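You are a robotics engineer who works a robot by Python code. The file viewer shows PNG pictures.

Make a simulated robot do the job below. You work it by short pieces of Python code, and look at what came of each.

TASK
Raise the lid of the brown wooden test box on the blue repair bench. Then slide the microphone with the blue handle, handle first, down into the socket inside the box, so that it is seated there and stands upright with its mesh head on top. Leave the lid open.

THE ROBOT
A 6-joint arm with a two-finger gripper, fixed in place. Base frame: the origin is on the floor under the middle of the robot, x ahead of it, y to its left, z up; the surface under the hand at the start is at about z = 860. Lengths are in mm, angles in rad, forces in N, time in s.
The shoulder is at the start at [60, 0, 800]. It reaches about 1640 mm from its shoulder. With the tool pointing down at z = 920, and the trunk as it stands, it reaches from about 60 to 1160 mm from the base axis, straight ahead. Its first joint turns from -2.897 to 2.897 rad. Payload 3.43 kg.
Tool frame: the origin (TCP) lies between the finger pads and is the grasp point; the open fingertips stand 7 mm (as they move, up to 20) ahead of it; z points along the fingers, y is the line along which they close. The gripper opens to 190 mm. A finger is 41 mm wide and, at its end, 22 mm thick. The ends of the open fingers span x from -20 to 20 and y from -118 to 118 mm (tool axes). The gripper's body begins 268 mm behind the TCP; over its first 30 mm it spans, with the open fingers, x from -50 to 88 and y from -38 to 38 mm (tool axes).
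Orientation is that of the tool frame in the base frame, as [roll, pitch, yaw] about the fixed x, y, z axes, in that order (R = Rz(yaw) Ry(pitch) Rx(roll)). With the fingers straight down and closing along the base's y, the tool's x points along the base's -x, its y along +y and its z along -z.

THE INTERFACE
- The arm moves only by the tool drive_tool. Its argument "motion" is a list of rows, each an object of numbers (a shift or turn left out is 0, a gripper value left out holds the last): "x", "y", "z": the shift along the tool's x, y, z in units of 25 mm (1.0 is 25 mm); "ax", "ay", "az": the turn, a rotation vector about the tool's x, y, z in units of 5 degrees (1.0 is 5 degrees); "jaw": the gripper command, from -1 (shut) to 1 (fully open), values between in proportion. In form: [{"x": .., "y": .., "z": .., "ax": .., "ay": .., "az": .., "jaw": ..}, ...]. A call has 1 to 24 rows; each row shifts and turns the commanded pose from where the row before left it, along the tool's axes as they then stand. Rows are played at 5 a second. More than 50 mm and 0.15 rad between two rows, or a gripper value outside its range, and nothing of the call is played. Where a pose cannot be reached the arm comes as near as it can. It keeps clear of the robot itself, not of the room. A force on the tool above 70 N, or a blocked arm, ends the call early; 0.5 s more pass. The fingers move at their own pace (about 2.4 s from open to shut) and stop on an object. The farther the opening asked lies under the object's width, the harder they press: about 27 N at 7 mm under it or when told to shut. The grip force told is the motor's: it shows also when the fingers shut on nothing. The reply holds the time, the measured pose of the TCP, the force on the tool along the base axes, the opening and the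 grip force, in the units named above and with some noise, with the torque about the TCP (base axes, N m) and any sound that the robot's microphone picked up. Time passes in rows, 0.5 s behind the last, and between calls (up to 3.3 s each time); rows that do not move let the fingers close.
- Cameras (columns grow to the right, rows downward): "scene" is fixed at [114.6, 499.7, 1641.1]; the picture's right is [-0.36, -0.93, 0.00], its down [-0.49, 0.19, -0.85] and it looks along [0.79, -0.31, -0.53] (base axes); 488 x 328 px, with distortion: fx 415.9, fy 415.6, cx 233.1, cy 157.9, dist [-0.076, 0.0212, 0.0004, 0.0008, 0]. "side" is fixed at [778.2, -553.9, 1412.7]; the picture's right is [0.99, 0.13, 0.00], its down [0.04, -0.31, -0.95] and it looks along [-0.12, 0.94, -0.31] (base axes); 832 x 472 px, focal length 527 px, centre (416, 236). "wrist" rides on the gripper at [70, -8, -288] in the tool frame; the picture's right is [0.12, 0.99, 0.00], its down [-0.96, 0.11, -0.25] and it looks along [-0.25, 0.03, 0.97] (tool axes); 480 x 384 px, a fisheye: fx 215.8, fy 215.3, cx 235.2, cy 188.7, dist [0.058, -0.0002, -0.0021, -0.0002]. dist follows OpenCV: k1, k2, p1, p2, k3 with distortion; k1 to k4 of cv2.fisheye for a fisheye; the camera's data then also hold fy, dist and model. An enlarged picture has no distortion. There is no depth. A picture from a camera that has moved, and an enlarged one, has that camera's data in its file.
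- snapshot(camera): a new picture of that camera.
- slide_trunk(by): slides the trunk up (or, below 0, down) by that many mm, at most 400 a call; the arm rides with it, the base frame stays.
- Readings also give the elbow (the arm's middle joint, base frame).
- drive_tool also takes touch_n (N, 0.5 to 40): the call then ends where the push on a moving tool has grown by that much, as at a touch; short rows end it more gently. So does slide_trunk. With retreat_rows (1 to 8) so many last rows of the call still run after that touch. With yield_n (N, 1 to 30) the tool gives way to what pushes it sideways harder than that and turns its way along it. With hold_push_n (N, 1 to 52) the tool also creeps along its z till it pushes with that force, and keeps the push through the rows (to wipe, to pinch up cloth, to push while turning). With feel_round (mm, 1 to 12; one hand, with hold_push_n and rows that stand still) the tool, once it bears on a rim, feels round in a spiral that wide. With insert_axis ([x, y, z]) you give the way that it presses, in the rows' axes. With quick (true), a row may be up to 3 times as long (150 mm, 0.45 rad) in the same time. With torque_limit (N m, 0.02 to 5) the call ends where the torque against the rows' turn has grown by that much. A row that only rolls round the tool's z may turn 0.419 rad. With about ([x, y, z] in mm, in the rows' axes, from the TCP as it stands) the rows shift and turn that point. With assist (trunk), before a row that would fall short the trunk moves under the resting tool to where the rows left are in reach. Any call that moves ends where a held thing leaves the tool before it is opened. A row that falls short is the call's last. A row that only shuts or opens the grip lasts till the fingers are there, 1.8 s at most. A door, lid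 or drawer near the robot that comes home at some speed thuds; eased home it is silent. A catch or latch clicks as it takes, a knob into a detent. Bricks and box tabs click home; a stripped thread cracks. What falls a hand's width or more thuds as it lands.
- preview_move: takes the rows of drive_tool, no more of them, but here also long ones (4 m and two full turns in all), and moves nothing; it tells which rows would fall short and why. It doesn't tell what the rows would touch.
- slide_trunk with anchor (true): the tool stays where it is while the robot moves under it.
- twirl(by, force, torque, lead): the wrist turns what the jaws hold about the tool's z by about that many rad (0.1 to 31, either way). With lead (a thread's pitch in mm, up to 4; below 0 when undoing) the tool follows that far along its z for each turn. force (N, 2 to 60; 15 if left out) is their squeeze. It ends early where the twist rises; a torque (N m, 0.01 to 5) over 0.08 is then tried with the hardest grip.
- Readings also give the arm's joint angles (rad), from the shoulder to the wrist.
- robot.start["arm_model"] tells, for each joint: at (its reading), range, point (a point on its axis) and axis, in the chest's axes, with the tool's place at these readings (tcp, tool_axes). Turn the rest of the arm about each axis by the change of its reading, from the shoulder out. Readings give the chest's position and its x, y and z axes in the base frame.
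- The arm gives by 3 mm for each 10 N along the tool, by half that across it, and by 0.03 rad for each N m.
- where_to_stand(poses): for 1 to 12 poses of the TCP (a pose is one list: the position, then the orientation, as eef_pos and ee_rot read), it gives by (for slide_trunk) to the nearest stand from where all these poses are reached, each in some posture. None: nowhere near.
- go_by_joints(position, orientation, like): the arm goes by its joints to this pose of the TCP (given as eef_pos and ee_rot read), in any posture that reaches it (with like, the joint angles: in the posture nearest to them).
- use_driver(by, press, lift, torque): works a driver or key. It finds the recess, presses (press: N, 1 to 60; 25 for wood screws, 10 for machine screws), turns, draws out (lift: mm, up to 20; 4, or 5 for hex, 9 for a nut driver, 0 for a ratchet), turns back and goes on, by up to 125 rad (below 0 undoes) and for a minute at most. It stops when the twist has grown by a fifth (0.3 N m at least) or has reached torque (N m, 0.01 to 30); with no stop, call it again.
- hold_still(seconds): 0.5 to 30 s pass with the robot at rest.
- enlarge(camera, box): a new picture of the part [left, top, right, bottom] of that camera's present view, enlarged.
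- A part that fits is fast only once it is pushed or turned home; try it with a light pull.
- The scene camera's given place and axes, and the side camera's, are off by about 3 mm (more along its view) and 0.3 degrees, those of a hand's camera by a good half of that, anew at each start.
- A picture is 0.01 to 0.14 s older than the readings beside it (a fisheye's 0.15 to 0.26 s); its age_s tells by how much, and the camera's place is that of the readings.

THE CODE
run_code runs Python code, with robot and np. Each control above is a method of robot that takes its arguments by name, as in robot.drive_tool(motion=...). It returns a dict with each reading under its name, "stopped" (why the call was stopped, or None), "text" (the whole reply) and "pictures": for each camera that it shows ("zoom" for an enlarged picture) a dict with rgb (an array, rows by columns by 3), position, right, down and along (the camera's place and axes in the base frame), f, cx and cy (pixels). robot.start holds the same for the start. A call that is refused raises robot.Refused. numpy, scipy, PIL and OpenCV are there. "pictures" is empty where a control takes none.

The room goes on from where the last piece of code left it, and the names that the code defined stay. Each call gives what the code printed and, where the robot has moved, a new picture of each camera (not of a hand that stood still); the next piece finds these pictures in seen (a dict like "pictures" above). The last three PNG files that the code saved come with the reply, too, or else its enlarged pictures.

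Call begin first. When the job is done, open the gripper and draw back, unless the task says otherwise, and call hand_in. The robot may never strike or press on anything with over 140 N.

Request:
begin()

```text
The code runs in /workdir/runs/start0.
time_s: 0.0
eef_pos: [549.7, 210.3, 1345.8]
ee_rot: [-3.141, -0.001, -3.141]
ft_force: [0.2, -0.4, 0.0]
wrist_torque: [-0.03, 0.01, 0.02]
finger_gap: 190.2
gripper_force: 0.0
joint angles: [-0.408, 0.058, 0.0, 1.084, 0.0, 2.002, 0.408]
elbow: [140.4, 32.0, 1504.8]
trunk travel left (down, up): [-175.0, 65.0]
chest position: [-1.1, 1.0, 801.0]
chest axes: [[1.0, -0.0002, 0.0], [0.0002, 1.0, -0.0001], [0.0, 0.0001, 1.0]]
at 0 s; pictures: scene, wrist, side
```

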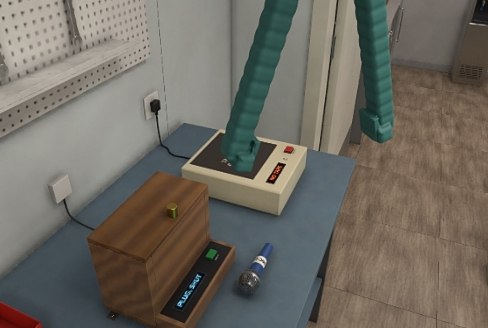

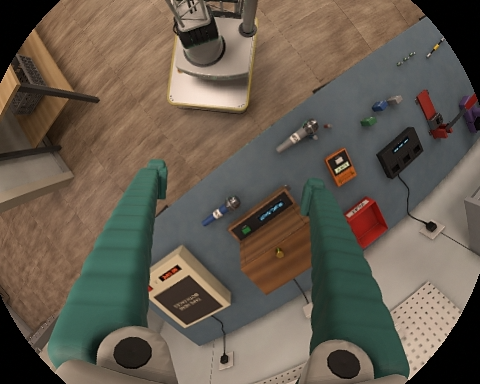

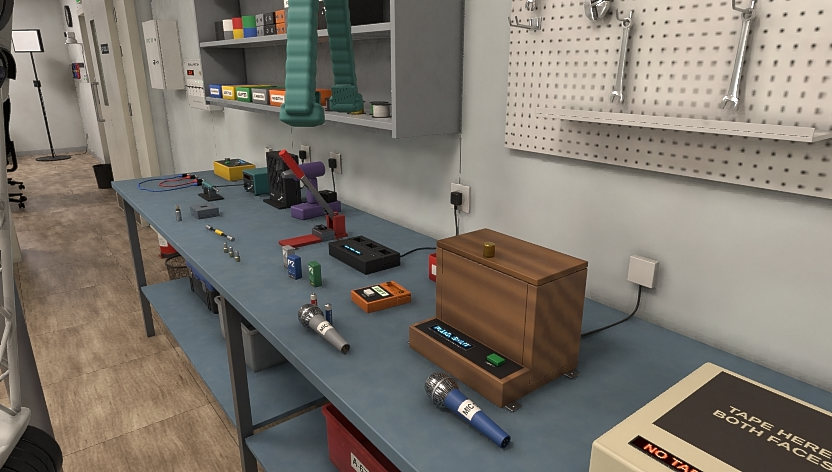

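```python
import numpy as np, cv2, json
from PIL import Image
s=robot.start
print(s.keys())
for k,v in s.items():
    if k not in('pictures','text'): print(k,v)
for c,p in s['pictures'].items():
    print(c,{k:(v if k!='rgb' else v.shape) for k,v in p.items()})
z1=robot.enlarge(camera='side',box=[390,200,630,460])
z2=robot.enlarge(camera='scene',box=[70,150,300,328])
z3=robot.enlarge(camera='wrist',box=[190,170,340,310])
for z in (z1,z2,z3):
    print({k:(v if k!='rgb' else v.shape) for k,v in z['pictures']['zoom'].items()})
```

```text
dict_keys(['stopped', 'text', 'time_s', 'eef_pos', 'ee_rot', 'ft_force', 'wrist_torque', 'finger_gap', 'gripper_force', 'joint angles', 'elbow', 'trunk travel left (down, up)', 'chest position', 'chest axes', 'pictures', 'arm_model'])
stopped None
time_s 0.0
eef_pos [549.7, 210.3, 1345.8]
ee_rot [-3.141, -0.001, -3.141]
ft_force [0.2, -0.4, 0.0]
wrist_torque [-0.03, 0.01, 0.02]
finger_gap 190.2
gripper_force 0.0
joint angles [-0.408, 0.058, 0.0, 1.084, 0.0, 2.002, 0.408]
elbow [140.4, 32.0, 1504.8]
trunk travel left (down, up) [-175.0, 65.0]
chest position [-1.1, 1.0, 801.0]
chest axes [[1.0, -0.0002, 0.0], [0.0002, 1.0, -0.0001], [0.0, 0.0001, 1.0]]
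arm_model {'at': [-0.40771, 0.05672, 0.0, 1.08367, 0.0, 2.00119, 0.40806], 'range': [[-2.86234, 2.86234], [-1.46608, 2.05949], [0.0, 0.0], [0.03491, 2.56563], [-2.86234, 2.86234], [-2.00713, 2.00713], [-3.00197, 3.00197]], 'point': [[60.0, -0.1, -214.3], [60.0, -0.1, 0.1], [71.0, 4.7, 212.0], [140.4, 34.6, 703.9], [259.0, 85.8, 815.5], [549.7, 211.3, 961.0], [549.7, 211.3, 891.0]], 'axis': [[0.0, 0.0001, -1.0], [-0.3964, 0.9181, 0.0001], [0.0, 0.0, 0.0], [-0.3964, 0.9181, 0.0001], [0.8343, 0.3602, 0.4174], [-0.3964, 0.9181, 0.0001], [0.0, 0.0001, -1.0]], 'slides': [False, False, False, False, False, False, False], 'tcp': [549.7, 211.3, 546.0], 'tool_axes': [[-1.0, 0.0004, 0.0], [0.0004, 1.0, 0.0001], [0.0, 0.0001, -1.0]]}
scene {'position': array([ 114.6,  499.7, 1641.1]), 'right': array([-0.3648, -0.9311,  0.    ]), 'down': array([-0.4928,  0.1931, -0.8485]), 'along': array([ 0.79  , -0.3095, -0.5293]), 'f': 415.9, 'cx': 233.1, 'cy': 157.9, 'fy': 415.6, 'dist': array([-0.076 ,  0.0212,  0.0004,  0.0008,  0.    ]), 'model': 'radial', 'age_s': 0.047, 'rgb': (328, 488, 3)}
wrist {'position': array([ 479.3,  203. , 1633.1]), 'right': array([-1.178e-01,  9.931e-01, -2.000e-04]), 'down': array([0.9619, 0.1142, 0.2487]), 'along': array([ 0.2469,  0.0291, -0.9686]), 'f': 215.8, 'cx': 235.2, 'cy': 188.7, 'fy': 215.3, 'dist': array([ 0.058 , -0.0002, -0.0021, -0.0002]), 'model': 'fisheye', 'age_s': 0.179, 'rgb': (384, 480, 3)}
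side {'position': array([ 778.2, -553.9, 1412.7]), 'right': array([0.9918, 0.1276, 0.    ]), 'down': array([ 0.0394, -0.3059, -0.9512]), 'along': array([-0.1214,  0.9435, -0.3085]), 'f': 527.1, 'cx': 416.0, 'cy': 236.0, 'age_s': 0.102, 'rgb': (472, 832, 3)}
{'position': array([ 778.2, -553.9, 1412.7]), 'right': array([0.9918, 0.1276, 0.    ]), 'down': array([ 0.0394, -0.3059, -0.9512]), 'along': array([-0.1214,  0.9435, -0.3085]), 'f': 957.0, 'cx': 245.4, 'cy': 65.4, 'age_s': 0.102, 'rgb': (472, 832, 3)}
{'position': array([ 114.6,  499.7, 1641.1]), 'right': array([-0.3648, -0.9311,  0.    ]), 'down': array([-0.4928,  0.1931, -0.8485]), 'along': array([ 0.79  , -0.3095, -0.5293]), 'f': 747.2, 'cx': 333.2, 'cy': 14.3, 'age_s': 0.047, 'rgb': (327, 488, 3)}
{'position': array([ 479.3,  203. , 1633.1]), 'right': array([-1.178e-01,  9.931e-01, -2.000e-04]), 'down': array([0.9619, 0.1142, 0.2487]), 'along': array([ 0.2469,  0.0291, -0.9686]), 'f': 594.3, 'cx': 138.1, 'cy': 69.1, 'age_s': 0.179, 'rgb': (480, 480, 3)}
at 0 s; pictures: 002_zoom.png, 003_zoom.png, 004_zoom.png
```

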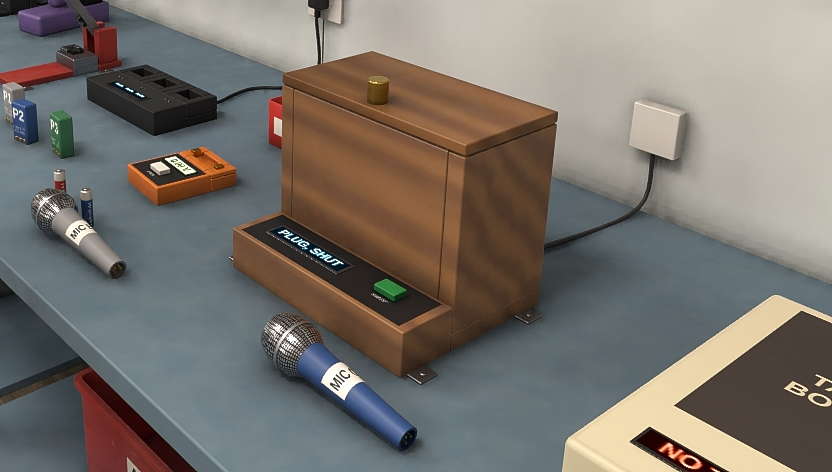

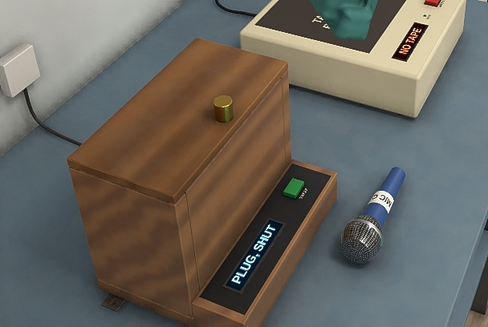

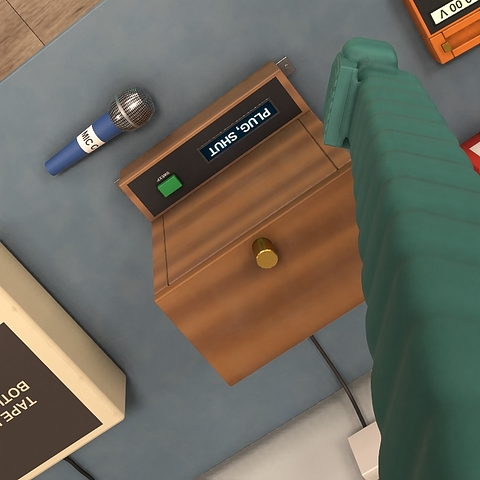

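```python
from scipy.spatial.transform import Rotation as Rot
np.set_printoptions(precision=2,suppress=True,linewidth=160)
def ray(p,u,v):
    x=(u-p['cx'])/p['f']; y=(v-p['cy'])/p.get('fy',p['f'])
    m=p.get('model')
    if m is not None and 'dist' in p:
        K=np.array([[p['f'],0,p['cx']],[0,p.get('fy',p['f']),p['cy']],[0,0,1.]])
        pt=np.array([[[u,v]]],float)
        if m=='fisheye': x,y=cv2.fisheye.undistortPoints(pt,K,np.array(p['dist'],float))[0,0]
        else: x,y=cv2.undistortPoints(pt,K,np.array(p['dist'],float))[0,0]
    d=np.array(p['along'])+x*np.array(p['right'])+y*np.array(p['down'])
    return np.array(p['position'],float),d/np.linalg.norm(d)
def proj(p,X):
    d=np.array(X,float)-p['position']
    c=np.array([d@p['right'],d@p['down'],d@p['along']])
    m=p.get('model')
    K=np.array([[p['f'],0,p['cx']],[0,p.get('fy',p['f']),p['cy']],[0,0,1.]])
    if m=='fisheye': return cv2.fisheye.projectPoints(c.reshape(1,1,3),np.zeros(3),np.zeros(3),K,np.array(p['dist'],float))[0].ravel()
    if m is not None and 'dist' in p: return cv2.projectPoints(c.reshape(1,1,3),np.zeros(3),np.zeros(3),K,np.array(p['dist'],float))[0].ravel()
    return np.array([p['cx']+p['f']*c[0]/c[2],p['cy']+p['f']*c[1]/c[2]])
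def tri(*obs):
    A=np.zeros((3,3));b=np.zeros(3);rs=[]
    for p,u,v in obs:
        o,d=ray(p,u,v);M=np.eye(3)-np.outer(d,d);A+=M;b+=M@o;rs.append((o,M))
    X=np.linalg.solve(A,b)
    return X,np.array([np.linalg.norm(M@(X-o)) for o,M in rs])
def onz(p,u,v,z):
    o,d=ray(p,u,v);return o+d*(z-o[2])/d[2]
S=z1['pictures']['zoom'];C=z2['pictures']['zoom'];W=z3['pictures']['zoom']
print('knob top',tri((S,378,79),(C,223,101),(W,267,258)))
print('lid FR(near side cam)',tri((S,466,143),(C,288,62),(W,155,293)))
print('lid BR',tri((S,557,112),(C,197,39),(W,230,386)))
print('lid FL',tri((S,283,74),(C,174,198)))
print('lid BL',tri((S,372,51),(C,67,158)))
print('head',tri((S,291,344),(C,361,241),(W,132,109)))
print('tail',tri((S,408,438),(C,398,171),(W,52,168)))
print('green',tri((S,390,287),(C,294,186),(W,170,186)))
print('foot',tri((S,422,375),(W,115,181)), onz(S,422,375,860))
print('foot2',tri((S,232,259),(W,284,64)))
```

```text
knob top (array([ 793.92,  370.83, 1100.74]), array([0.77, 1.41, 0.7 ]))
lid FR(near side cam) (array([ 870.25,  267.13, 1076.21]), array([4.35, 0.58, 4.33]))
lid BR (array([ 970.85,  364.56, 1076.05]), array([0.69, 2.52, 1.97]))
lid FL (array([ 689.88,  451.19, 1074.58]), array([1.54, 1.54]))
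lid BL (array([ 788.41,  548.25, 1076.28]), array([0.5, 0.5]))
head (array([722.44, 224.04, 882.61]), array([1.16, 2.7 , 3.22]))
tail (array([827.6 , 121.64, 871.34]), array([0.67, 2.47, 2.67]))
green (array([813.34, 283.87, 915.76]), array([0.3 , 1.66, 1.38]))
foot (array([841.78, 213.55, 866.48]), array([2.51, 2.51])) [844.9 224.7 860. ]
foot2 (array([641.77, 417.52, 861.55]), array([4.32, 4.32]))
at 0 s; pictures: none, as the robot has not moved
```

```python
S0=s['pictures']['side'];C0=s['pictures']['scene'];W0=s['pictures']['wrist']
U=np.array([0.714,0.700,0]);U/=np.linalg.norm(U);V=np.array([-U[1],U[0],0]);Z=np.array([0,0,1.])
O=np.array([780,359,0.])
def b(X): X=np.array(X)-O; return np.array([X@U,X@V,X[2]])
def w(u,v,z): return O+u*U+v*V+z*Z
X,e=tri((S0,642,271),(C0,61,188));print('wall socket',b(X),e)
for nm,pts in dict(shelf_end_front=((S0,815,141),(C0,147,45)),).items():
    X,e=tri(*pts);print(nm,b(X),e)
for P in [(870.25,267.13,1076),(970.85,364.56,1076),(689.88,451.19,1075),(788.41,548.25,1076),(793.92,370.83,1100.7),(722.44,224.04,882.6),(827.6,121.64,871.3)]: print(b(P))
za=robot.enlarge(camera='side',box=[490,0,832,220])
zb=robot.enlarge(camera='scene',box=[0,0,220,160])
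Sa=za['pictures']['zoom'];Cb=zb['pictures']['zoom']
```

```text
wall socket [432.87 -75.87 971.03] [0.15 0.15]
shelf_end_front [ 310.73 -377.86 1302.59] [2.52 2.52]
[   0.13 -128.78 1076.  ]
[ 140.17 -129.64 1076.  ]
[   0.19  128.92 1075.  ]
[ 138.49  129.25 1076.  ]
[  18.22   -1.3  1100.7 ]
[-135.58  -56.08  882.6 ]
[-132.18 -202.82  871.3 ]
at 0 s; pictures: 005_zoom.png, 006_zoom.png
```

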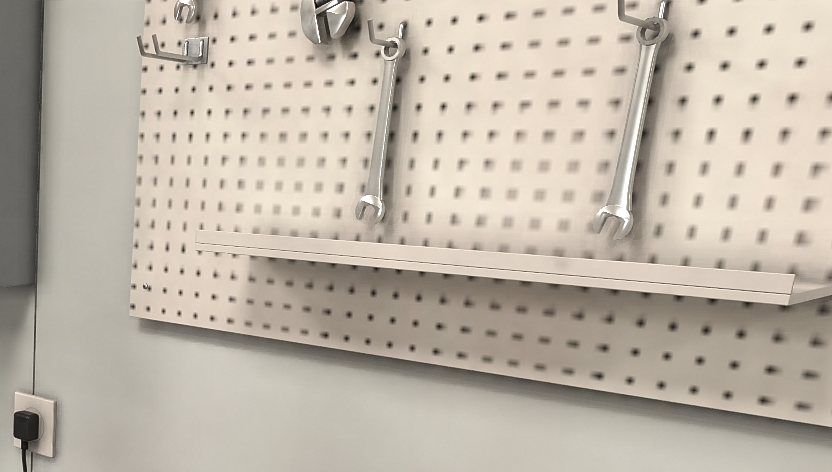

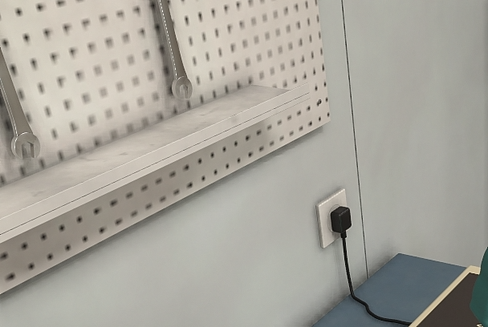

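```python
state={'r':s}
def Rof(r): return Rot.from_euler('xyz',r['ee_rot']).as_matrix()
def cur():
    r=state['r'];return np.array(r['eef_pos'],float),Rof(r)
def show(r):
    p=np.array(r['eef_pos']);R=Rof(r)
    f=np.array(r['ft_force']);t=np.array(r['wrist_torque'])
    print('t',r['time_s'],'stop',r['stopped'],'| pos',p,'box',b(p),'| z_uvz',np.round([R[:,2]@U,R[:,2]@V,R[2,2]],3),'| F_uvz',np.array([f@U,f@V,f[2]]),'T',np.array([t@U,t@V,t[2]]),'gap',r['finger_gap'],'grip',r['gripper_force'],'q',r['joint angles'])
    for l in r['text'].split('\n'):
        if 'sound' in l.lower() or 'hear' in l.lower() or 'short' in l.lower(): print('   >>',l)
def rows_for(poses,p0=None,R0=None,jaw=None):
    if p0 is None: p0,R0=cur()
    rows=[]
    for p,R in poses:
        d=R0.T@(p-p0)/25; rv=Rot.from_matrix(R0.T@R).as_rotvec()/np.radians(5)
        row=dict(x=float(d[0]),y=float(d[1]),z=float(d[2]),ax=float(rv[0]),ay=float(rv[1]),az=float(rv[2]))
        if jaw is not None: row['jaw']=float(jaw)
        rows.append(row);p0,R0=p,R
    return rows
def interp(p0,R0,p1,R1,step=30,astep=0.1,nmin=1):
    rv=Rot.from_matrix(R0.T@R1).as_rotvec()
    n=int(max(nmin,np.ceil(np.linalg.norm(p1-p0)/step),np.ceil(np.linalg.norm(rv)/astep)))
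    return [(p0+(p1-p0)*k/n,R0@Rot.from_rotvec(rv*k/n).as_matrix()) for k in range(1,n+1)]
def drive(rows,quiet=False,**kw):
    for i in range(0,len(rows),24):
        r=robot.drive_tool(motion=rows[i:i+24],**kw);state['r']=r
        if not quiet or r['stopped']: show(r)
        if r['stopped']: break
    return r
def move(p,R=None,step=30,astep=0.1,jaw=None,**kw):
    p0,R0=cur()
    if R is None: R=R0
    return drive(rows_for(interp(p0,R0,np.array(p,float),R,step,astep),jaw=jaw),**kw)
def preview(p,R):
    p0,R0=cur()
    rows=rows_for(interp(p0,R0,np.array(p,float),R,200,0.3))
    r=robot.preview_move(motion=rows);print(r['text']);return r
def jawfor(gap): return gap/95-1
def Rtilt(a):
    # tool z: down, tilted by a (deg) so that it points towards the wall; y along V
    a=np.radians(a);z=-np.cos(a)*Z+np.sin(a)*U;y=V;return np.column_stack([np.cross(y,z),y,z])
def pose6(p,R): return [float(x) for x in p]+[float(x) for x in Rot.from_matrix(R).as_euler('xyz')]
preview(w(20,0,1200),Rtilt(0))
for a in (0,30,45,60,70):
    print(a,robot.where_to_stand(poses=[pose6(w(18,0,1092),Rtilt(a))])['text'])
r=move(w(20,0,1200),Rtilt(0))
print(r['text'])
```

```text
every row is in reach
0 by: 0.0
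30 by: 0.0
45 by: 0.0
60 by: 0.0
70 by: 0.0
t 3.0 stop None | pos [ 793.9  373.1 1201.2] box [  19.8     0.34 1201.2 ] | z_uvz [-0. -0. -1.] | F_uvz [ 0.08 -0.64 -0.6 ] T [0.03 0.01 0.02] gap 190.2 grip 0.0 q [-0.471, 0.447, 0.0, 0.82, -0.003, 1.876, -0.305]
time_s: 3.0
eef_pos: [793.9, 373.1, 1201.2]
ee_rot: [-3.141, 0.0, -2.367]
ft_force: [0.5, -0.4, -0.6]
wrist_torque: [0.01, 0.03, 0.02]
finger_gap: 190.2
gripper_force: 0.0
joint angles: [-0.471, 0.447, 0.0, 0.82, -0.003, 1.876, -0.305]
elbow: [368.8, 155.0, 1417.3]
joints allow a turn about the tool's z of: [3.316, -2.618]
trunk travel left (down, up): [-175.0, 65.0]
chest position: [-1.0, 1.0, 801.0]
chest axes: [[1.0, 0.0, -0.0001], [0.0, 1.0, -0.0001], [0.0001, 0.0001, 1.0]]
at 3 s; pictures: scene, wrist, side
```

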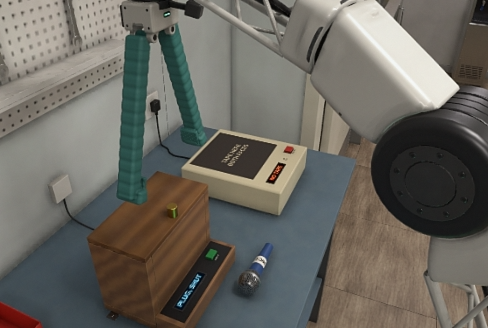

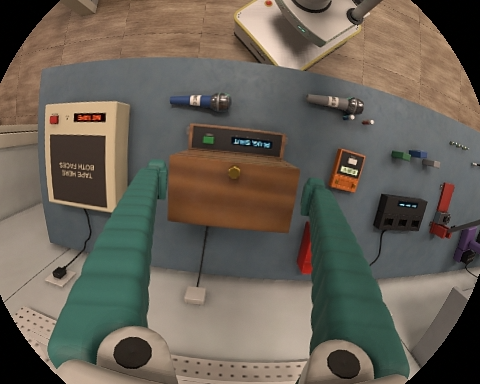

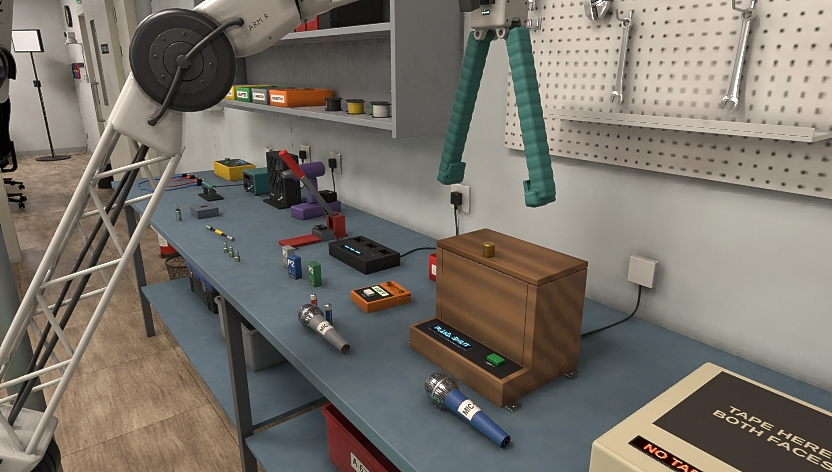

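```python
def zoom(cam,box): return robot.enlarge(camera=cam,box=box)['pictures']['zoom']
W1=zoom('wrist',[150,80,310,240])
r=drive([dict(jaw=jawfor(50))]+[dict()]*4)
S1=zoom('side',[420,140,620,290])
W1b=zoom('wrist',[180,120,290,230])
```

```text
t 6.0 stop None | pos [ 794.   373.1 1201. ] box [  19.87    0.27 1201.  ] | z_uvz [ 0. -0. -1.] | F_uvz [ 0.15 -0.71  0.2 ] T [-0.03  0.03  0.  ] gap 50.5 grip 0.2 q [-0.469, 0.445, 0.0, 0.824, -0.002, 1.871, -0.305]
at 6 s; pictures: scene, wrist, side, 015_zoom.png, 017_zoom.png, 018_zoom.png
```

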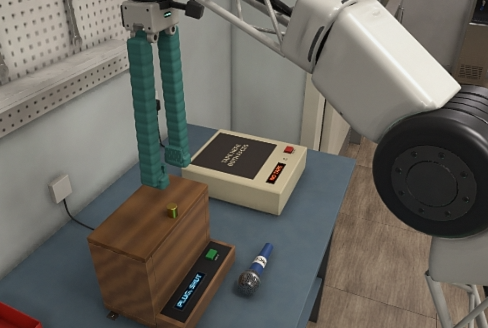

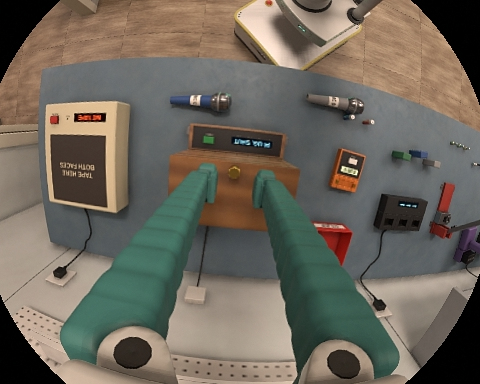

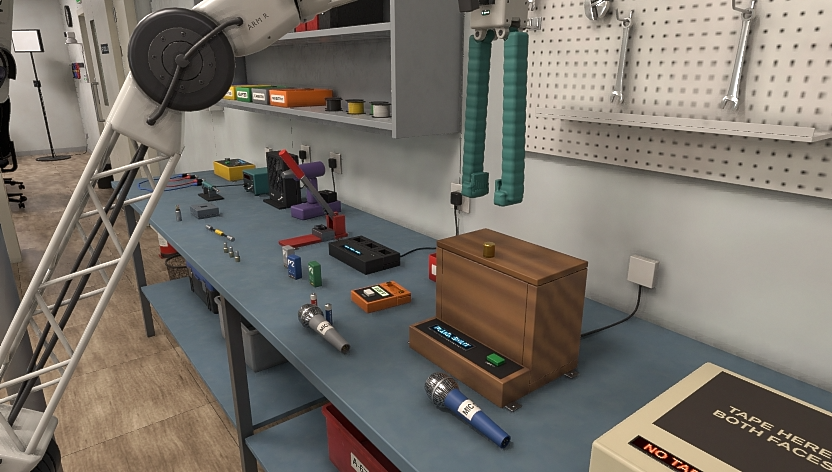

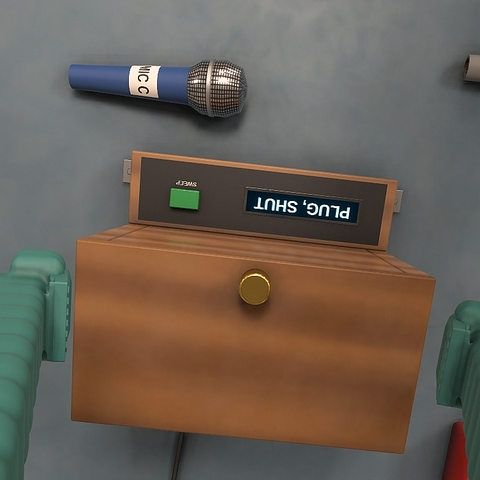

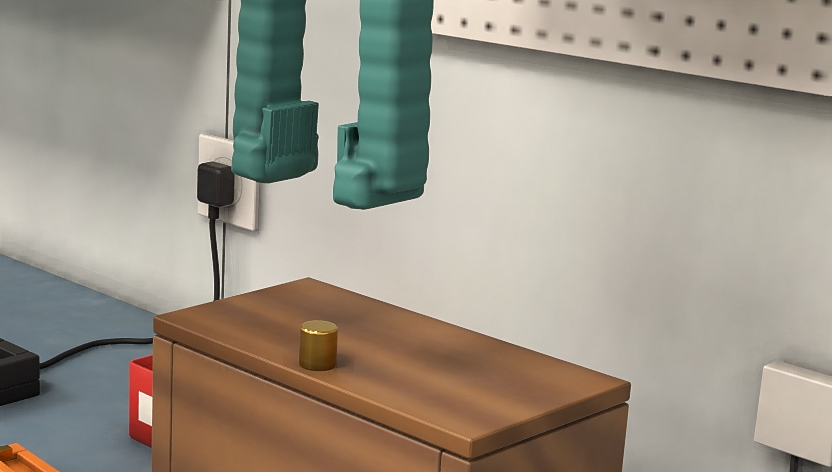

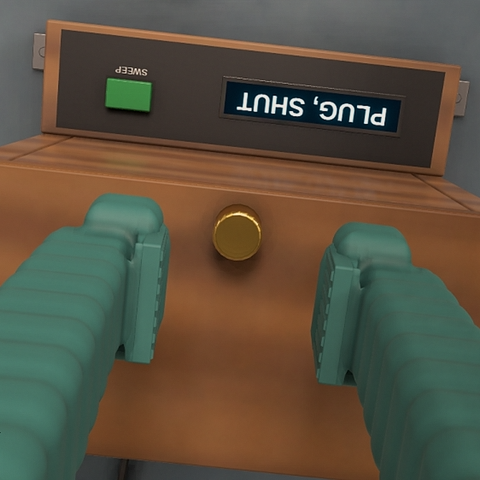

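```python
def tb(nm,*obs):
    X,e=tri(*obs);print(nm,X,'box',b(X),e);return X
K=tb('knob top',(S1,319,327),(W1,254.5,289),(W1b,237,236),(C,223,101),(W,267,258))
print('knob dia',37/S1['f']*((K-S1['position'])@S1['along']),47/W1b['f']*((K-W1b['position'])@W1b['along']))
tb('FR',(S1,472,441),(W1,77,240));tb('FL',(S1,154,315),(W1,436,278));tb('BR',(S1,630,381),(W1,71,421));tb('BL',(S1,309,278),(W1,405,454))
for uv in [(77,240),(436,278),(71,421),(405,454)]: print(b(onz(W1,*uv,1076)))
print('lid thick',17/S1['f']*((w(0,-129,1076)-S1['position'])@S1['along'])/0.95)
# mic
for uv,z in [((69,77),871),((247,92),884),((218,88),884),((189,86),880)]: print('mic',b(onz(W1,*uv,z)))
p,R=cur()
# finger features in the tool frame (on plane y=+25 / -25)
def ontool(pic,u,v,ax,val):
    o,d=ray(pic,u,v);o=R.T@(o-p);d=R.T@d;return o+d*(val-o[ax])/d[ax]
for uv in [(272,105),(318,102),(272,165),(317,160),(265,183),(315,172)]: print(uv,ontool(S1,*uv,1,25))
```

```text
knob top [ 793.87  370.2  1100.39] box [  17.74   -1.71 1100.39] [0.81 1.43 0.43 1.11 1.2 ]
knob dia 21.555686341619484 20.574484924298602
FR [ 873.37  265.89 1076.53] box [   1.49 -131.85 1076.53] [1. 1.]
FL [ 690.59  446.64 1078.74] box [  -2.49  125.18 1078.74] [0.85 0.85]
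BR [ 970.45  363.71 1077.87] box [ 139.29 -129.97 1077.87] [0.84 0.84]
BL [ 787.83  546.52 1076.47] box [ 136.87  128.42 1076.47] [1.5 1.5]
[   0.83 -131.26 1076.  ]
[  -2.78  126.67 1076.  ]
[ 139.46 -129.88 1076.  ]
[ 135.92  129.55 1076.  ]
lid thick 9.354632708626353
mic [-133.35 -207.36  871.  ]
mic [-138.62  -29.56  884.  ]
mic [-138.89  -58.11  884.  ]
mic [-137.91  -86.94  880.  ]
(272, 105) [ 19.2   25.   -28.56]
(318, 102) [-17.09  25.   -25.95]
(272, 165) [17.64 25.    6.37]
(317, 160) [-18.27  25.     8.5 ]
(265, 183) [22.65 25.   16.2 ]
(315, 172) [-17.05  25.    15.52]
at 6 s; pictures: none, as the robot has not moved
```

```python
Hu,Hz=139.,1067.
def arcpose(phi,u0,z0,a0,v=-1.5,a=None):
    f=np.radians(phi);du=u0-Hu;dz=z0-Hz
    u=Hu+du*np.cos(f)+dz*np.sin(f);z=Hz-du*np.sin(f)+dz*np.cos(f)
    return w(u,v,z),Rtilt(a0-phi if a is None else a)
ps=[arcpose(f,22,1101,80) for f in range(0,111,10)]
for p_,R_ in ps: print(b(p_),b(p_-415*R_[:,2]))
print(robot.where_to_stand(poses=[pose6(*x) for x in ps])['text'])
p0,R0=cur()
allp=interp(p0,R0,w(-60,-1.5,1140),Rtilt(80),200,0.3)+ps
print(robot.preview_move(motion=rows_for(allp))['text'])
r=move(w(-60,-1.5,1140),Rtilt(80),astep=0.08)
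```

```text
[  22.    -1.5 1101. ] [-386.7    -1.5  1173.06]
[  29.68   -1.5  1120.8 ] [-360.29   -1.5  1262.74]
[  40.68   -1.5  1138.97] [-318.72   -1.5  1346.47]
[  54.68   -1.5  1154.94] [-263.23   -1.5  1421.7 ]
[  71.23   -1.5  1168.25] [-195.53   -1.5  1486.16]
[  89.84   -1.5  1178.48] [-117.66   -1.5  1537.88]
[ 109.94   -1.5  1185.32] [ -31.99   -1.5  1575.3 ]
[ 130.93   -1.5  1188.57] [  58.87   -1.5  1597.27]
[ 152.17   -1.5  1188.13] [ 152.17   -1.5  1603.13]
[ 173.    -1.5 1184. ] [ 245.06   -1.5  1592.7 ]
[ 192.8    -1.5  1176.32] [ 334.74   -1.5  1566.29]
[ 210.97   -1.5  1165.32] [ 418.47   -1.5  1524.72]
by: None
would fall short: row 14, 15, 16, 17 (row 14: joint 5 at its end (1 is at the shoulder); short by 8.0 mm and 0.07 rad; no clear posture reaches the last pose from here; with assist the robot looks for a place from which the rows are in reach)
t 10.0 stop None | pos [ 739.8  317.6 1138.9] box [ -57.69   -1.42 1138.9 ] | z_uvz [ 0.99 -0.   -0.17] | F_uvz [ 0.77  0.64 -0.1 ] T [ 0.   -0.01  0.  ] gap 50.5 grip 0.0 q [-0.079, -0.11, 0.0, 2.393, 2.094, 0.817, -2.416]
at 10 s; pictures: scene, wrist, side
```

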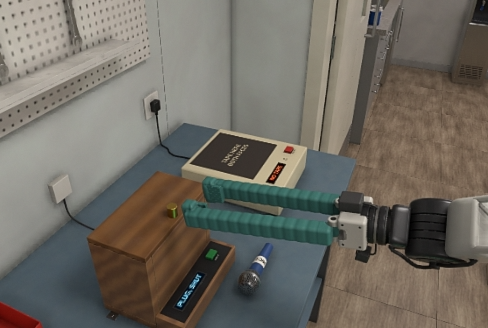

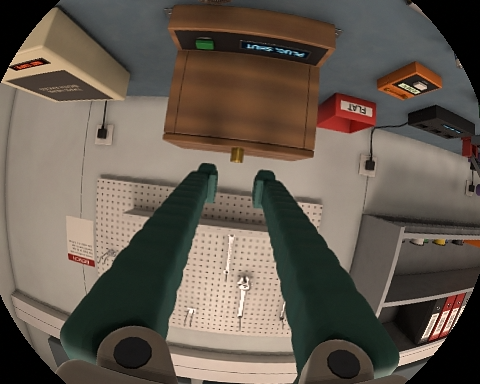

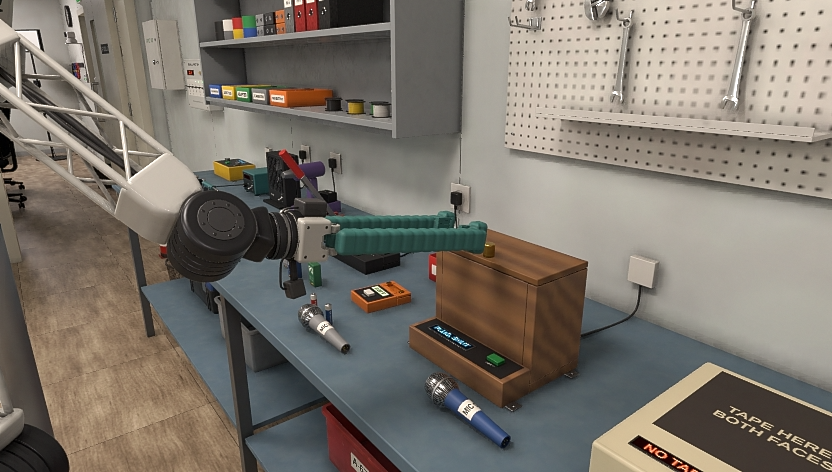

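```python
from scipy.optimize import least_squares
AM=s['arm_model']
def fk(q,chest=np.array([-1.,1.,801.])):
    T=np.eye(4);pts=[]
    for i in range(7):
        ax=np.array(AM['axis'][i]);pt=np.array(AM['point'][i])
        pts.append(T[:3,:3]@pt+T[:3,3]+chest)
        if np.linalg.norm(ax)<.5: continue
        Rm=Rot.from_rotvec(ax/np.linalg.norm(ax)*(q[i]-AM['at'][i])).as_matrix()
        A=np.eye(4);A[:3,:3]=Rm;A[:3,3]=pt-Rm@pt;T=T@A
    return T[:3,:3]@np.array(AM['tcp'])+T[:3,3]+chest,T[:3,:3]@np.array(AM['tool_axes']).T,pts
def ik(p,R,q0,dz=0):
    idx=[0,1,3,4,5,6];ch=np.array([-1.,1.,801.+dz])
    def f(x):
        q=np.zeros(7);q[idx]=x;pp,RR,_=fk(q,ch)
        return np.r_[pp-p,300*Rot.from_matrix(R.T@RR).as_rotvec()]
    o=least_squares(f,np.array(q0)[idx]);q=np.zeros(7);q[idx]=o.x
    return q,np.linalg.norm(o.fun)
print(fk(state['r']['joint angles'])[0],state['r']['eef_pos'])
for dz in (0,65):
  for phi in (90,100,110):
    for a in (15,10,5,0,-5):
        q,e=ik(*arcpose(phi,18,1105,0,a=a),[-0.47,0.445,0,0.82,0,1.87,-0.3],dz)
        print(dz,phi,a,q,round(e,1))
print(ik(w(-30,0,1105),Rtilt(90),state['r']['joint angles'],0),ik(w(-30,0,1105),Rtilt(90),state['r']['joint angles'],65))
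```

```text
[ 738.47  317.53 1139.71] [739.8, 317.6, 1138.9]
0 90 15 [-0.48  0.53  0.    0.73  0.07  1.63 -0.28] 0.0
0 90 10 [-0.5   0.64  0.    0.51  0.05  1.83 -0.26] 0.0
0 90 5 [-0.51  0.8   0.    0.16  0.03  2.08 -0.26] 7.3
0 90 0 [-0.52  0.8   0.    0.16 -0.    2.11 -0.26] 26.2
0 90 -5 [-0.53  0.81  0.    0.16 -0.03  2.15 -0.27] 44.9
0 100 15 [-0.49  0.57  0.    0.68  0.07  1.64 -0.27] 0.0
0 100 10 [-0.5   0.7   0.    0.4   0.05  1.87 -0.26] 0.0
0 100 5 [-0.51  0.81  0.    0.16  0.03  2.06 -0.25] 13.6
0 100 0 [-0.52  0.81  0.    0.16 -0.    2.09 -0.25] 32.7
0 100 -5 [-0.53  0.82  0.    0.16 -0.03  2.12 -0.26] 51.6
0 110 15 [-0.5   0.6   0.    0.64  0.07  1.65 -0.26] 0.0
0 110 10 [-0.51  0.76  0.    0.29  0.05  1.92 -0.25] 0.0
0 110 5 [-0.52  0.82  0.    0.16  0.03  2.03 -0.25] 17.7
0 110 0 [-0.53  0.83  0.    0.16 -0.    2.06 -0.25] 37.0
0 110 -5 [-0.54  0.84  0.    0.16 -0.03  2.09 -0.26] 56.1
65 90 15 [-0.48  0.48  0.    0.95  0.07  1.46 -0.29] 0.0
65 90 10 [-0.5   0.56  0.    0.8   0.05  1.62 -0.27] 0.0
65 90 5 [-0.51  0.65  0.    0.61  0.02  1.8  -0.26] 0.0
65 90 0 [-0.52  0.81  0.    0.26 -0.    2.07 -0.26] 0.0
65 90 -5 [-0.53  0.87  0.    0.16 -0.03  2.16 -0.27] 17.6
65 100 15 [-0.49  0.52  0.    0.9   0.07  1.47 -0.28] 0.0
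65 100 10 [-0.5   0.6   0.    0.74  0.05  1.63 -0.27] 0.0
65 100 5 [-0.51  0.7   0.    0.52  0.02  1.83 -0.26] 0.0
65 100 0 [-0.52  0.87  0.    0.16 -0.    2.1  -0.25] 6.2
65 100 -5 [-0.53  0.88  0.    0.16 -0.03  2.13 -0.26] 25.0
65 110 15 [-0.5   0.55  0.    0.87  0.07  1.47 -0.28] 0.0
65 110 10 [-0.51  0.63  0.    0.7   0.05  1.64 -0.26] 0.0
65 110 5 [-0.52  0.75  0.    0.45  0.02  1.86 -0.25] 0.0
65 110 0 [-0.53  0.88  0.    0.16 -0.    2.07 -0.25] 11.3
65 110 -5 [-0.53  0.89  0.    0.16 -0.03  2.1  -0.25] 30.3
(array([-0.12,  0.05,  0.  ,  2.51,  2.39,  1.12, -2.75]), np.float64(2.789418034740647e-13)) (array([-0.12,  0.16,  0.  ,  2.58,  2.44,  1.25, -2.88]), np.float64(5.499338075630357e-12))
at 10 s; pictures: none, as the robot has not moved
```

```python
r=robot.slide_trunk(by=60,anchor=True);state['r']=r;show(r);print(r['chest position'])
print(ik(w(17,0,1104),Rtilt(85),r['joint angles'],60))
r=move(w(-20,-1.5,1120),Rtilt(83),step=10,astep=0.03)
r=move(w(17,-1.5,1108),Rtilt(85),step=5,touch_n=5)
Sg=zoom('side',[430,200,550,290]);Wg=zoom('wrist',[190,140,290,230]);Cg=zoom('scene',[130,170,230,250])
```

```text
t 11.6 stop None | pos [ 739.3  318.  1139.1] box [ -57.77   -0.78 1139.1 ] | z_uvz [ 0.98 -0.   -0.17] | F_uvz [ 0.63  0.5  -0.4 ] T [ 0.01 -0.02  0.01] gap 50.5 grip 0.0 q [-0.08, -0.045, 0.0, 2.47, 2.196, 0.894, -2.571]
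[-0.7, -0.5, 857.2]
(array([-0.18,  0.13,  0.  ,  2.47,  2.44,  1.05, -2.8 ]), np.float64(5.288782583795175e-13))
t 12.9 stop None | pos [ 767.6  343.1 1120.3] box [ -19.99   -2.67 1120.3 ] | z_uvz [ 0.99 -0.01 -0.13] | F_uvz [-0.99 -0.01 -0.4 ] T [ 0.03 -0.06  0.  ] gap 50.5 grip 0.1 q [-0.136, 0.044, 0.0, 2.475, 2.342, 0.967, -2.705]
t 15.1 stop None | pos [ 791.7  369.9 1107.9] box [  15.99   -0.41 1107.9 ] | z_uvz [ 1.    0.01 -0.08] | F_uvz [ 0.71 -0.28  0.4 ] T [-0.01  0.01 -0.02] gap 50.5 grip 0.1 q [-0.182, 0.126, 0.0, 2.464, 2.436, 1.045, -2.798]
at 15 s; pictures: scene, wrist, side, 027_zoom.png, 028_zoom.png, 029_zoom.png
```

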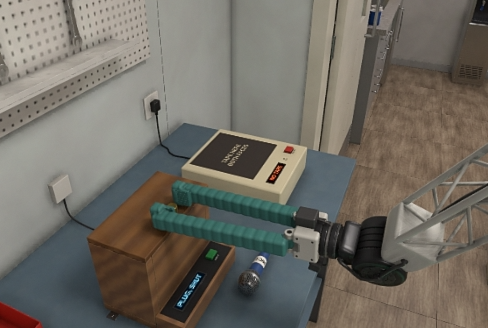

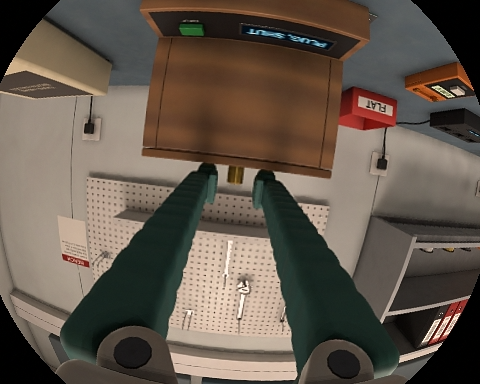

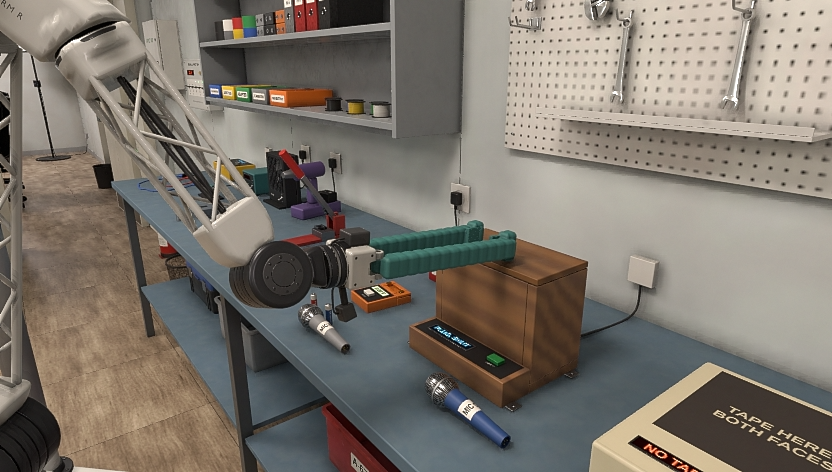

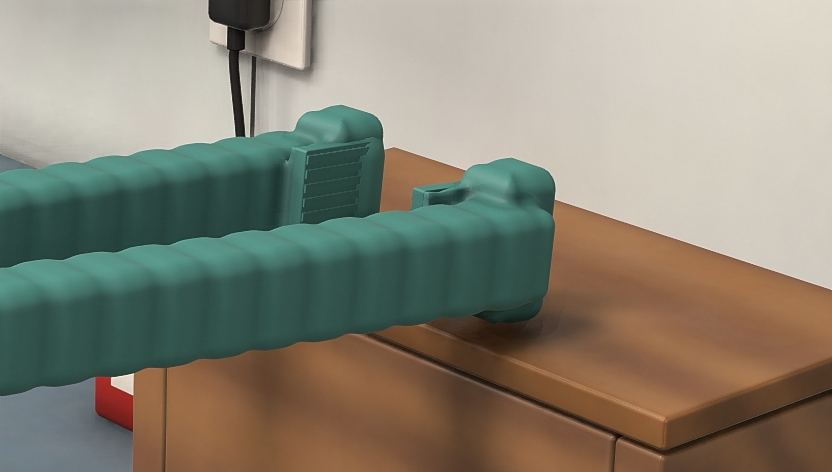

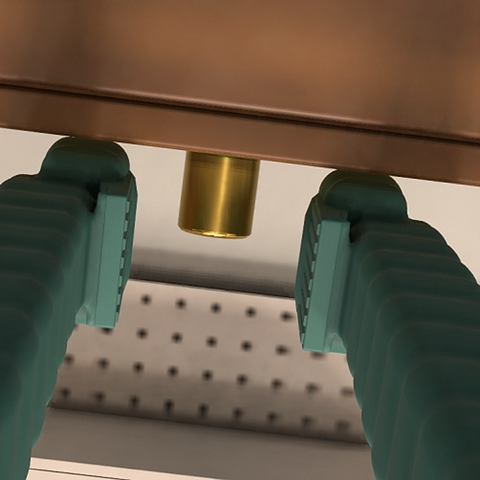

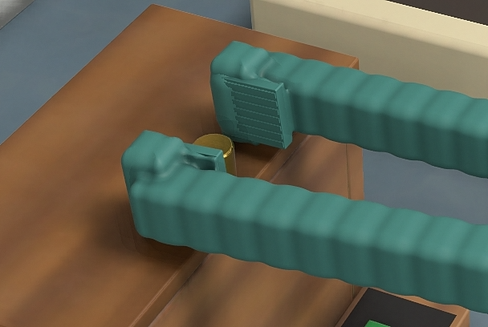

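```python
r=move(w(21,-1.3,1102.5),Rtilt(85),step=2,touch_n=3)
r=drive([dict(jaw=jawfor(28))]+[dict()]*2)
r=drive([dict(jaw=jawfor(15))]+[dict()]*4)
Sg=zoom('side',[430,200,550,290]);Wg=zoom('wrist',[190,140,290,230])
```

```text
t 16.2 stop None | pos [ 795.6  373.3 1102.5] box [  21.15   -0.71 1102.5 ] | z_uvz [ 1.    0.   -0.09] | F_uvz [ 0.85 -0.56  1.1 ] T [-0.06 -0.    0.02] gap 50.5 grip 0.0 q [-0.187, 0.136, 0.0, 2.461, 2.442, 1.045, -2.796]
t 17.7 stop None | pos [ 795.3  373.  1102.5] box [  20.73   -0.71 1102.5 ] | z_uvz [ 1.    0.   -0.09] | F_uvz [ 0.02 -1.7   1.8 ] T [-0.06 -0.04 -0.04] gap 28.4 grip 0.3 q [-0.185, 0.136, 0.0, 2.461, 2.442, 1.047, -2.8]
t 19.5 stop None | pos [ 797.2  373.2 1102.2] box [  22.22   -1.9  1102.2 ] | z_uvz [ 1.    0.   -0.09] | F_uvz [-1.16 -4.04  4.9 ] T [-0.01  0.07  0.06] gap 18.4 grip 10.2 q [-0.185, 0.134, 0.0, 2.459, 2.442, 1.04, -2.8]
at 20 s; pictures: scene, wrist, side, 034_zoom.png, 035_zoom.png
```

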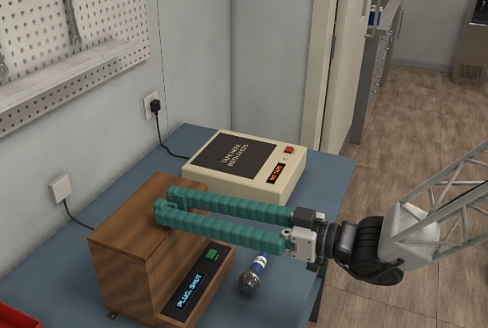

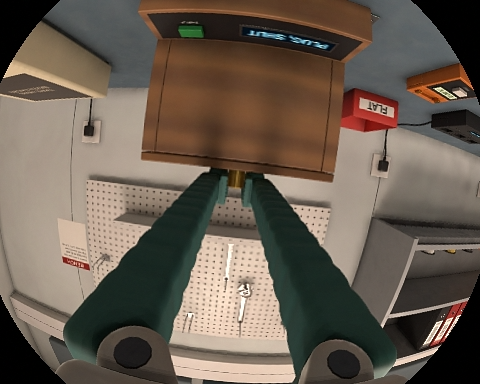

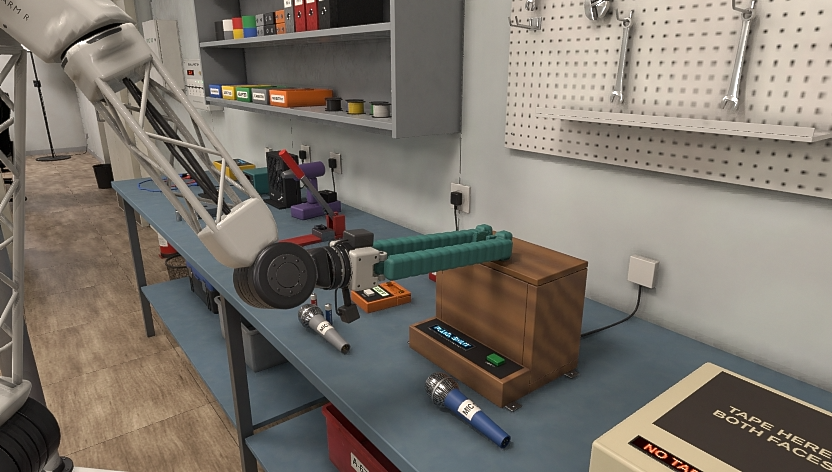

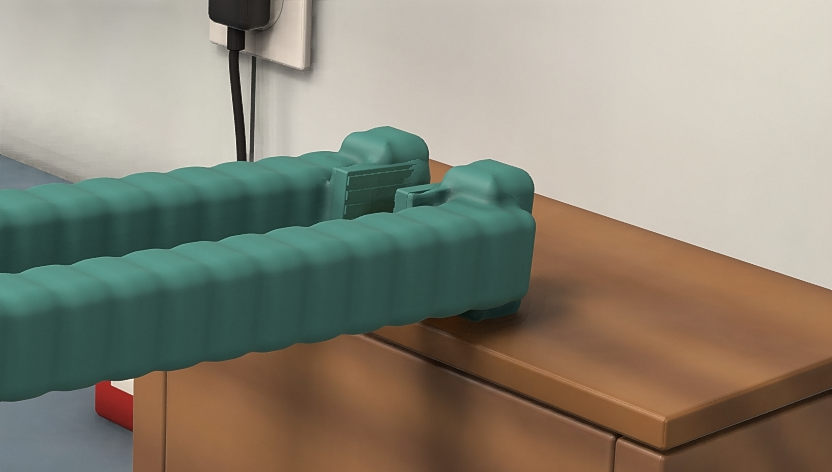

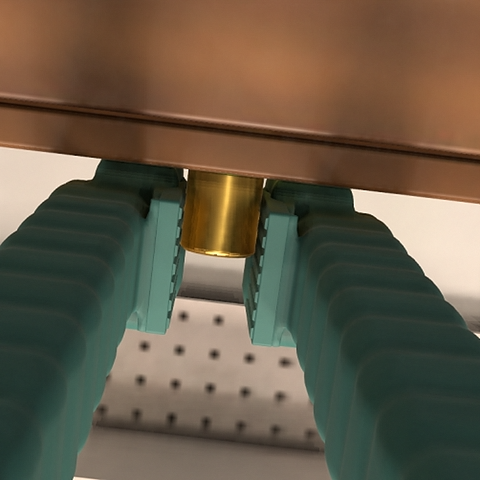

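```python
r=drive([dict(jaw=jawfor(12))]+[dict()]*3)
u0,v0,z0,a0=22,-2.2,1102.5,85
def arc(f0,f1,df=2,afun=None,**kw):
    n=int(np.ceil(abs(f1-f0)/df));fs=np.linspace(f0,f1,n+1)
    P=[arcpose(f,u0,z0,a0,v0,a=(afun(f) if afun else None)) for f in fs]
    return drive(rows_for(P[1:],*P[0])+[dict()]*2,**kw)
r=arc(0,8,1,touch_n=20)
if not r['stopped']: r=arc(8,20,2,touch_n=15)
print(b(arcpose(20,u0,z0,a0,v0)[0]))
Sg=zoom('side',[420,170,620,300])
```

```text
t 20.9 stop None | pos [ 797.3  373.2 1102.2] box [  22.29   -1.97 1102.2 ] | z_uvz [ 1.    0.   -0.09] | F_uvz [-1.58 -4.33  1.8 ] T [ 0.14 -0.08  0.12] gap 18.4 grip 20.9 q [-0.185, 0.134, 0.0, 2.459, 2.442, 1.038, -2.798]
t 23.1 stop None | pos [ 801.5  377.2 1118. ] box [  28.09   -2.06 1118.  ] | z_uvz [ 0.97  0.   -0.24] | F_uvz [-3.56 -4.63 -2.6 ] T [-0.07  0.18 -0.02] gap 18.4 grip 20.5 q [-0.202, 0.051, 0.0, 2.353, 2.267, 0.764, -2.581]
t 24.9 stop None | pos [ 810.1  385.  1139.2] box [  39.7    -2.51 1139.2 ] | z_uvz [ 0.9   0.   -0.43] | F_uvz [-3.07 -4.27 -2.6 ] T [-0.21  0.1   0.05] gap 18.4 grip 20.6 q [-0.246, 0.0, 0.0, 2.166, 1.744, 0.483, -2.011]
[  41.2    -2.2  1140.38]
at 25 s; pictures: scene, wrist, side, 040_zoom.png
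```

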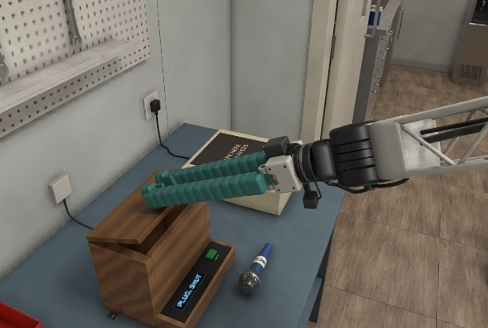

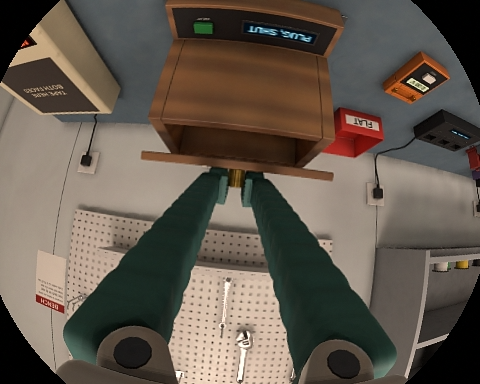

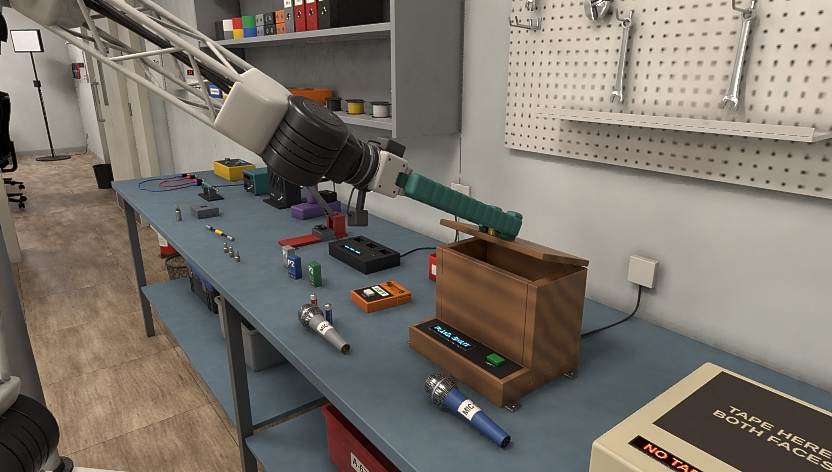

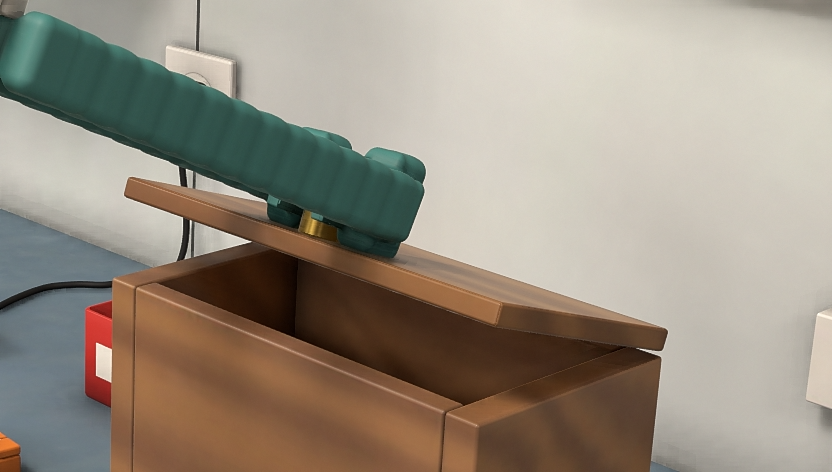

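```python
r=drive([dict(y=-0.7/25)])
r=arc(20,48,2,touch_n=15)
if not r['stopped']: r=arc(48,75,2,touch_n=15)
print(b(arcpose(75,u0,z0,a0,v0)[0]))
Sg=zoom('side',[420,130,650,300])
```

```text
t 25.3 stop None | pos [ 810.2  385.1 1139.3] box [  39.84   -2.5  1139.3 ] | z_uvz [ 0.9   0.   -0.43] | F_uvz [-2.69 -0.17 -2.5 ] T [-0.21  0.04  0.09] gap 18.4 grip 20.5 q [-0.246, 0.0, 0.0, 2.166, 1.745, 0.485, -2.012]
t 28.7 stop None | pos [ 842.6  417.2 1178.2] box [  85.45   -2.27 1178.2 ] | z_uvz [ 0.6  0.  -0.8] | F_uvz [-5.1   0.66  3.3 ] T [-0.06  0.24  0.04] gap 18.4 grip 20.2 q [-0.384, 0.136, 0.0, 1.606, 0.316, 0.827, -0.543]
t 32.2 stop None | pos [ 883.6  459.2 1191.2] box [ 144.13   -0.98 1191.2 ] | z_uvz [ 0.17  0.   -0.99] | F_uvz [-2.13  1.11  5.7 ] T [-0.03  0.21  0.02] gap 18.4 grip 20.8 q [-0.487, 0.501, 0.0, 0.876, 0.047, 1.6, -0.286]
[ 143.01   -2.2  1189.2 ]
at 32 s; pictures: scene, wrist, side, 045_zoom.png
```

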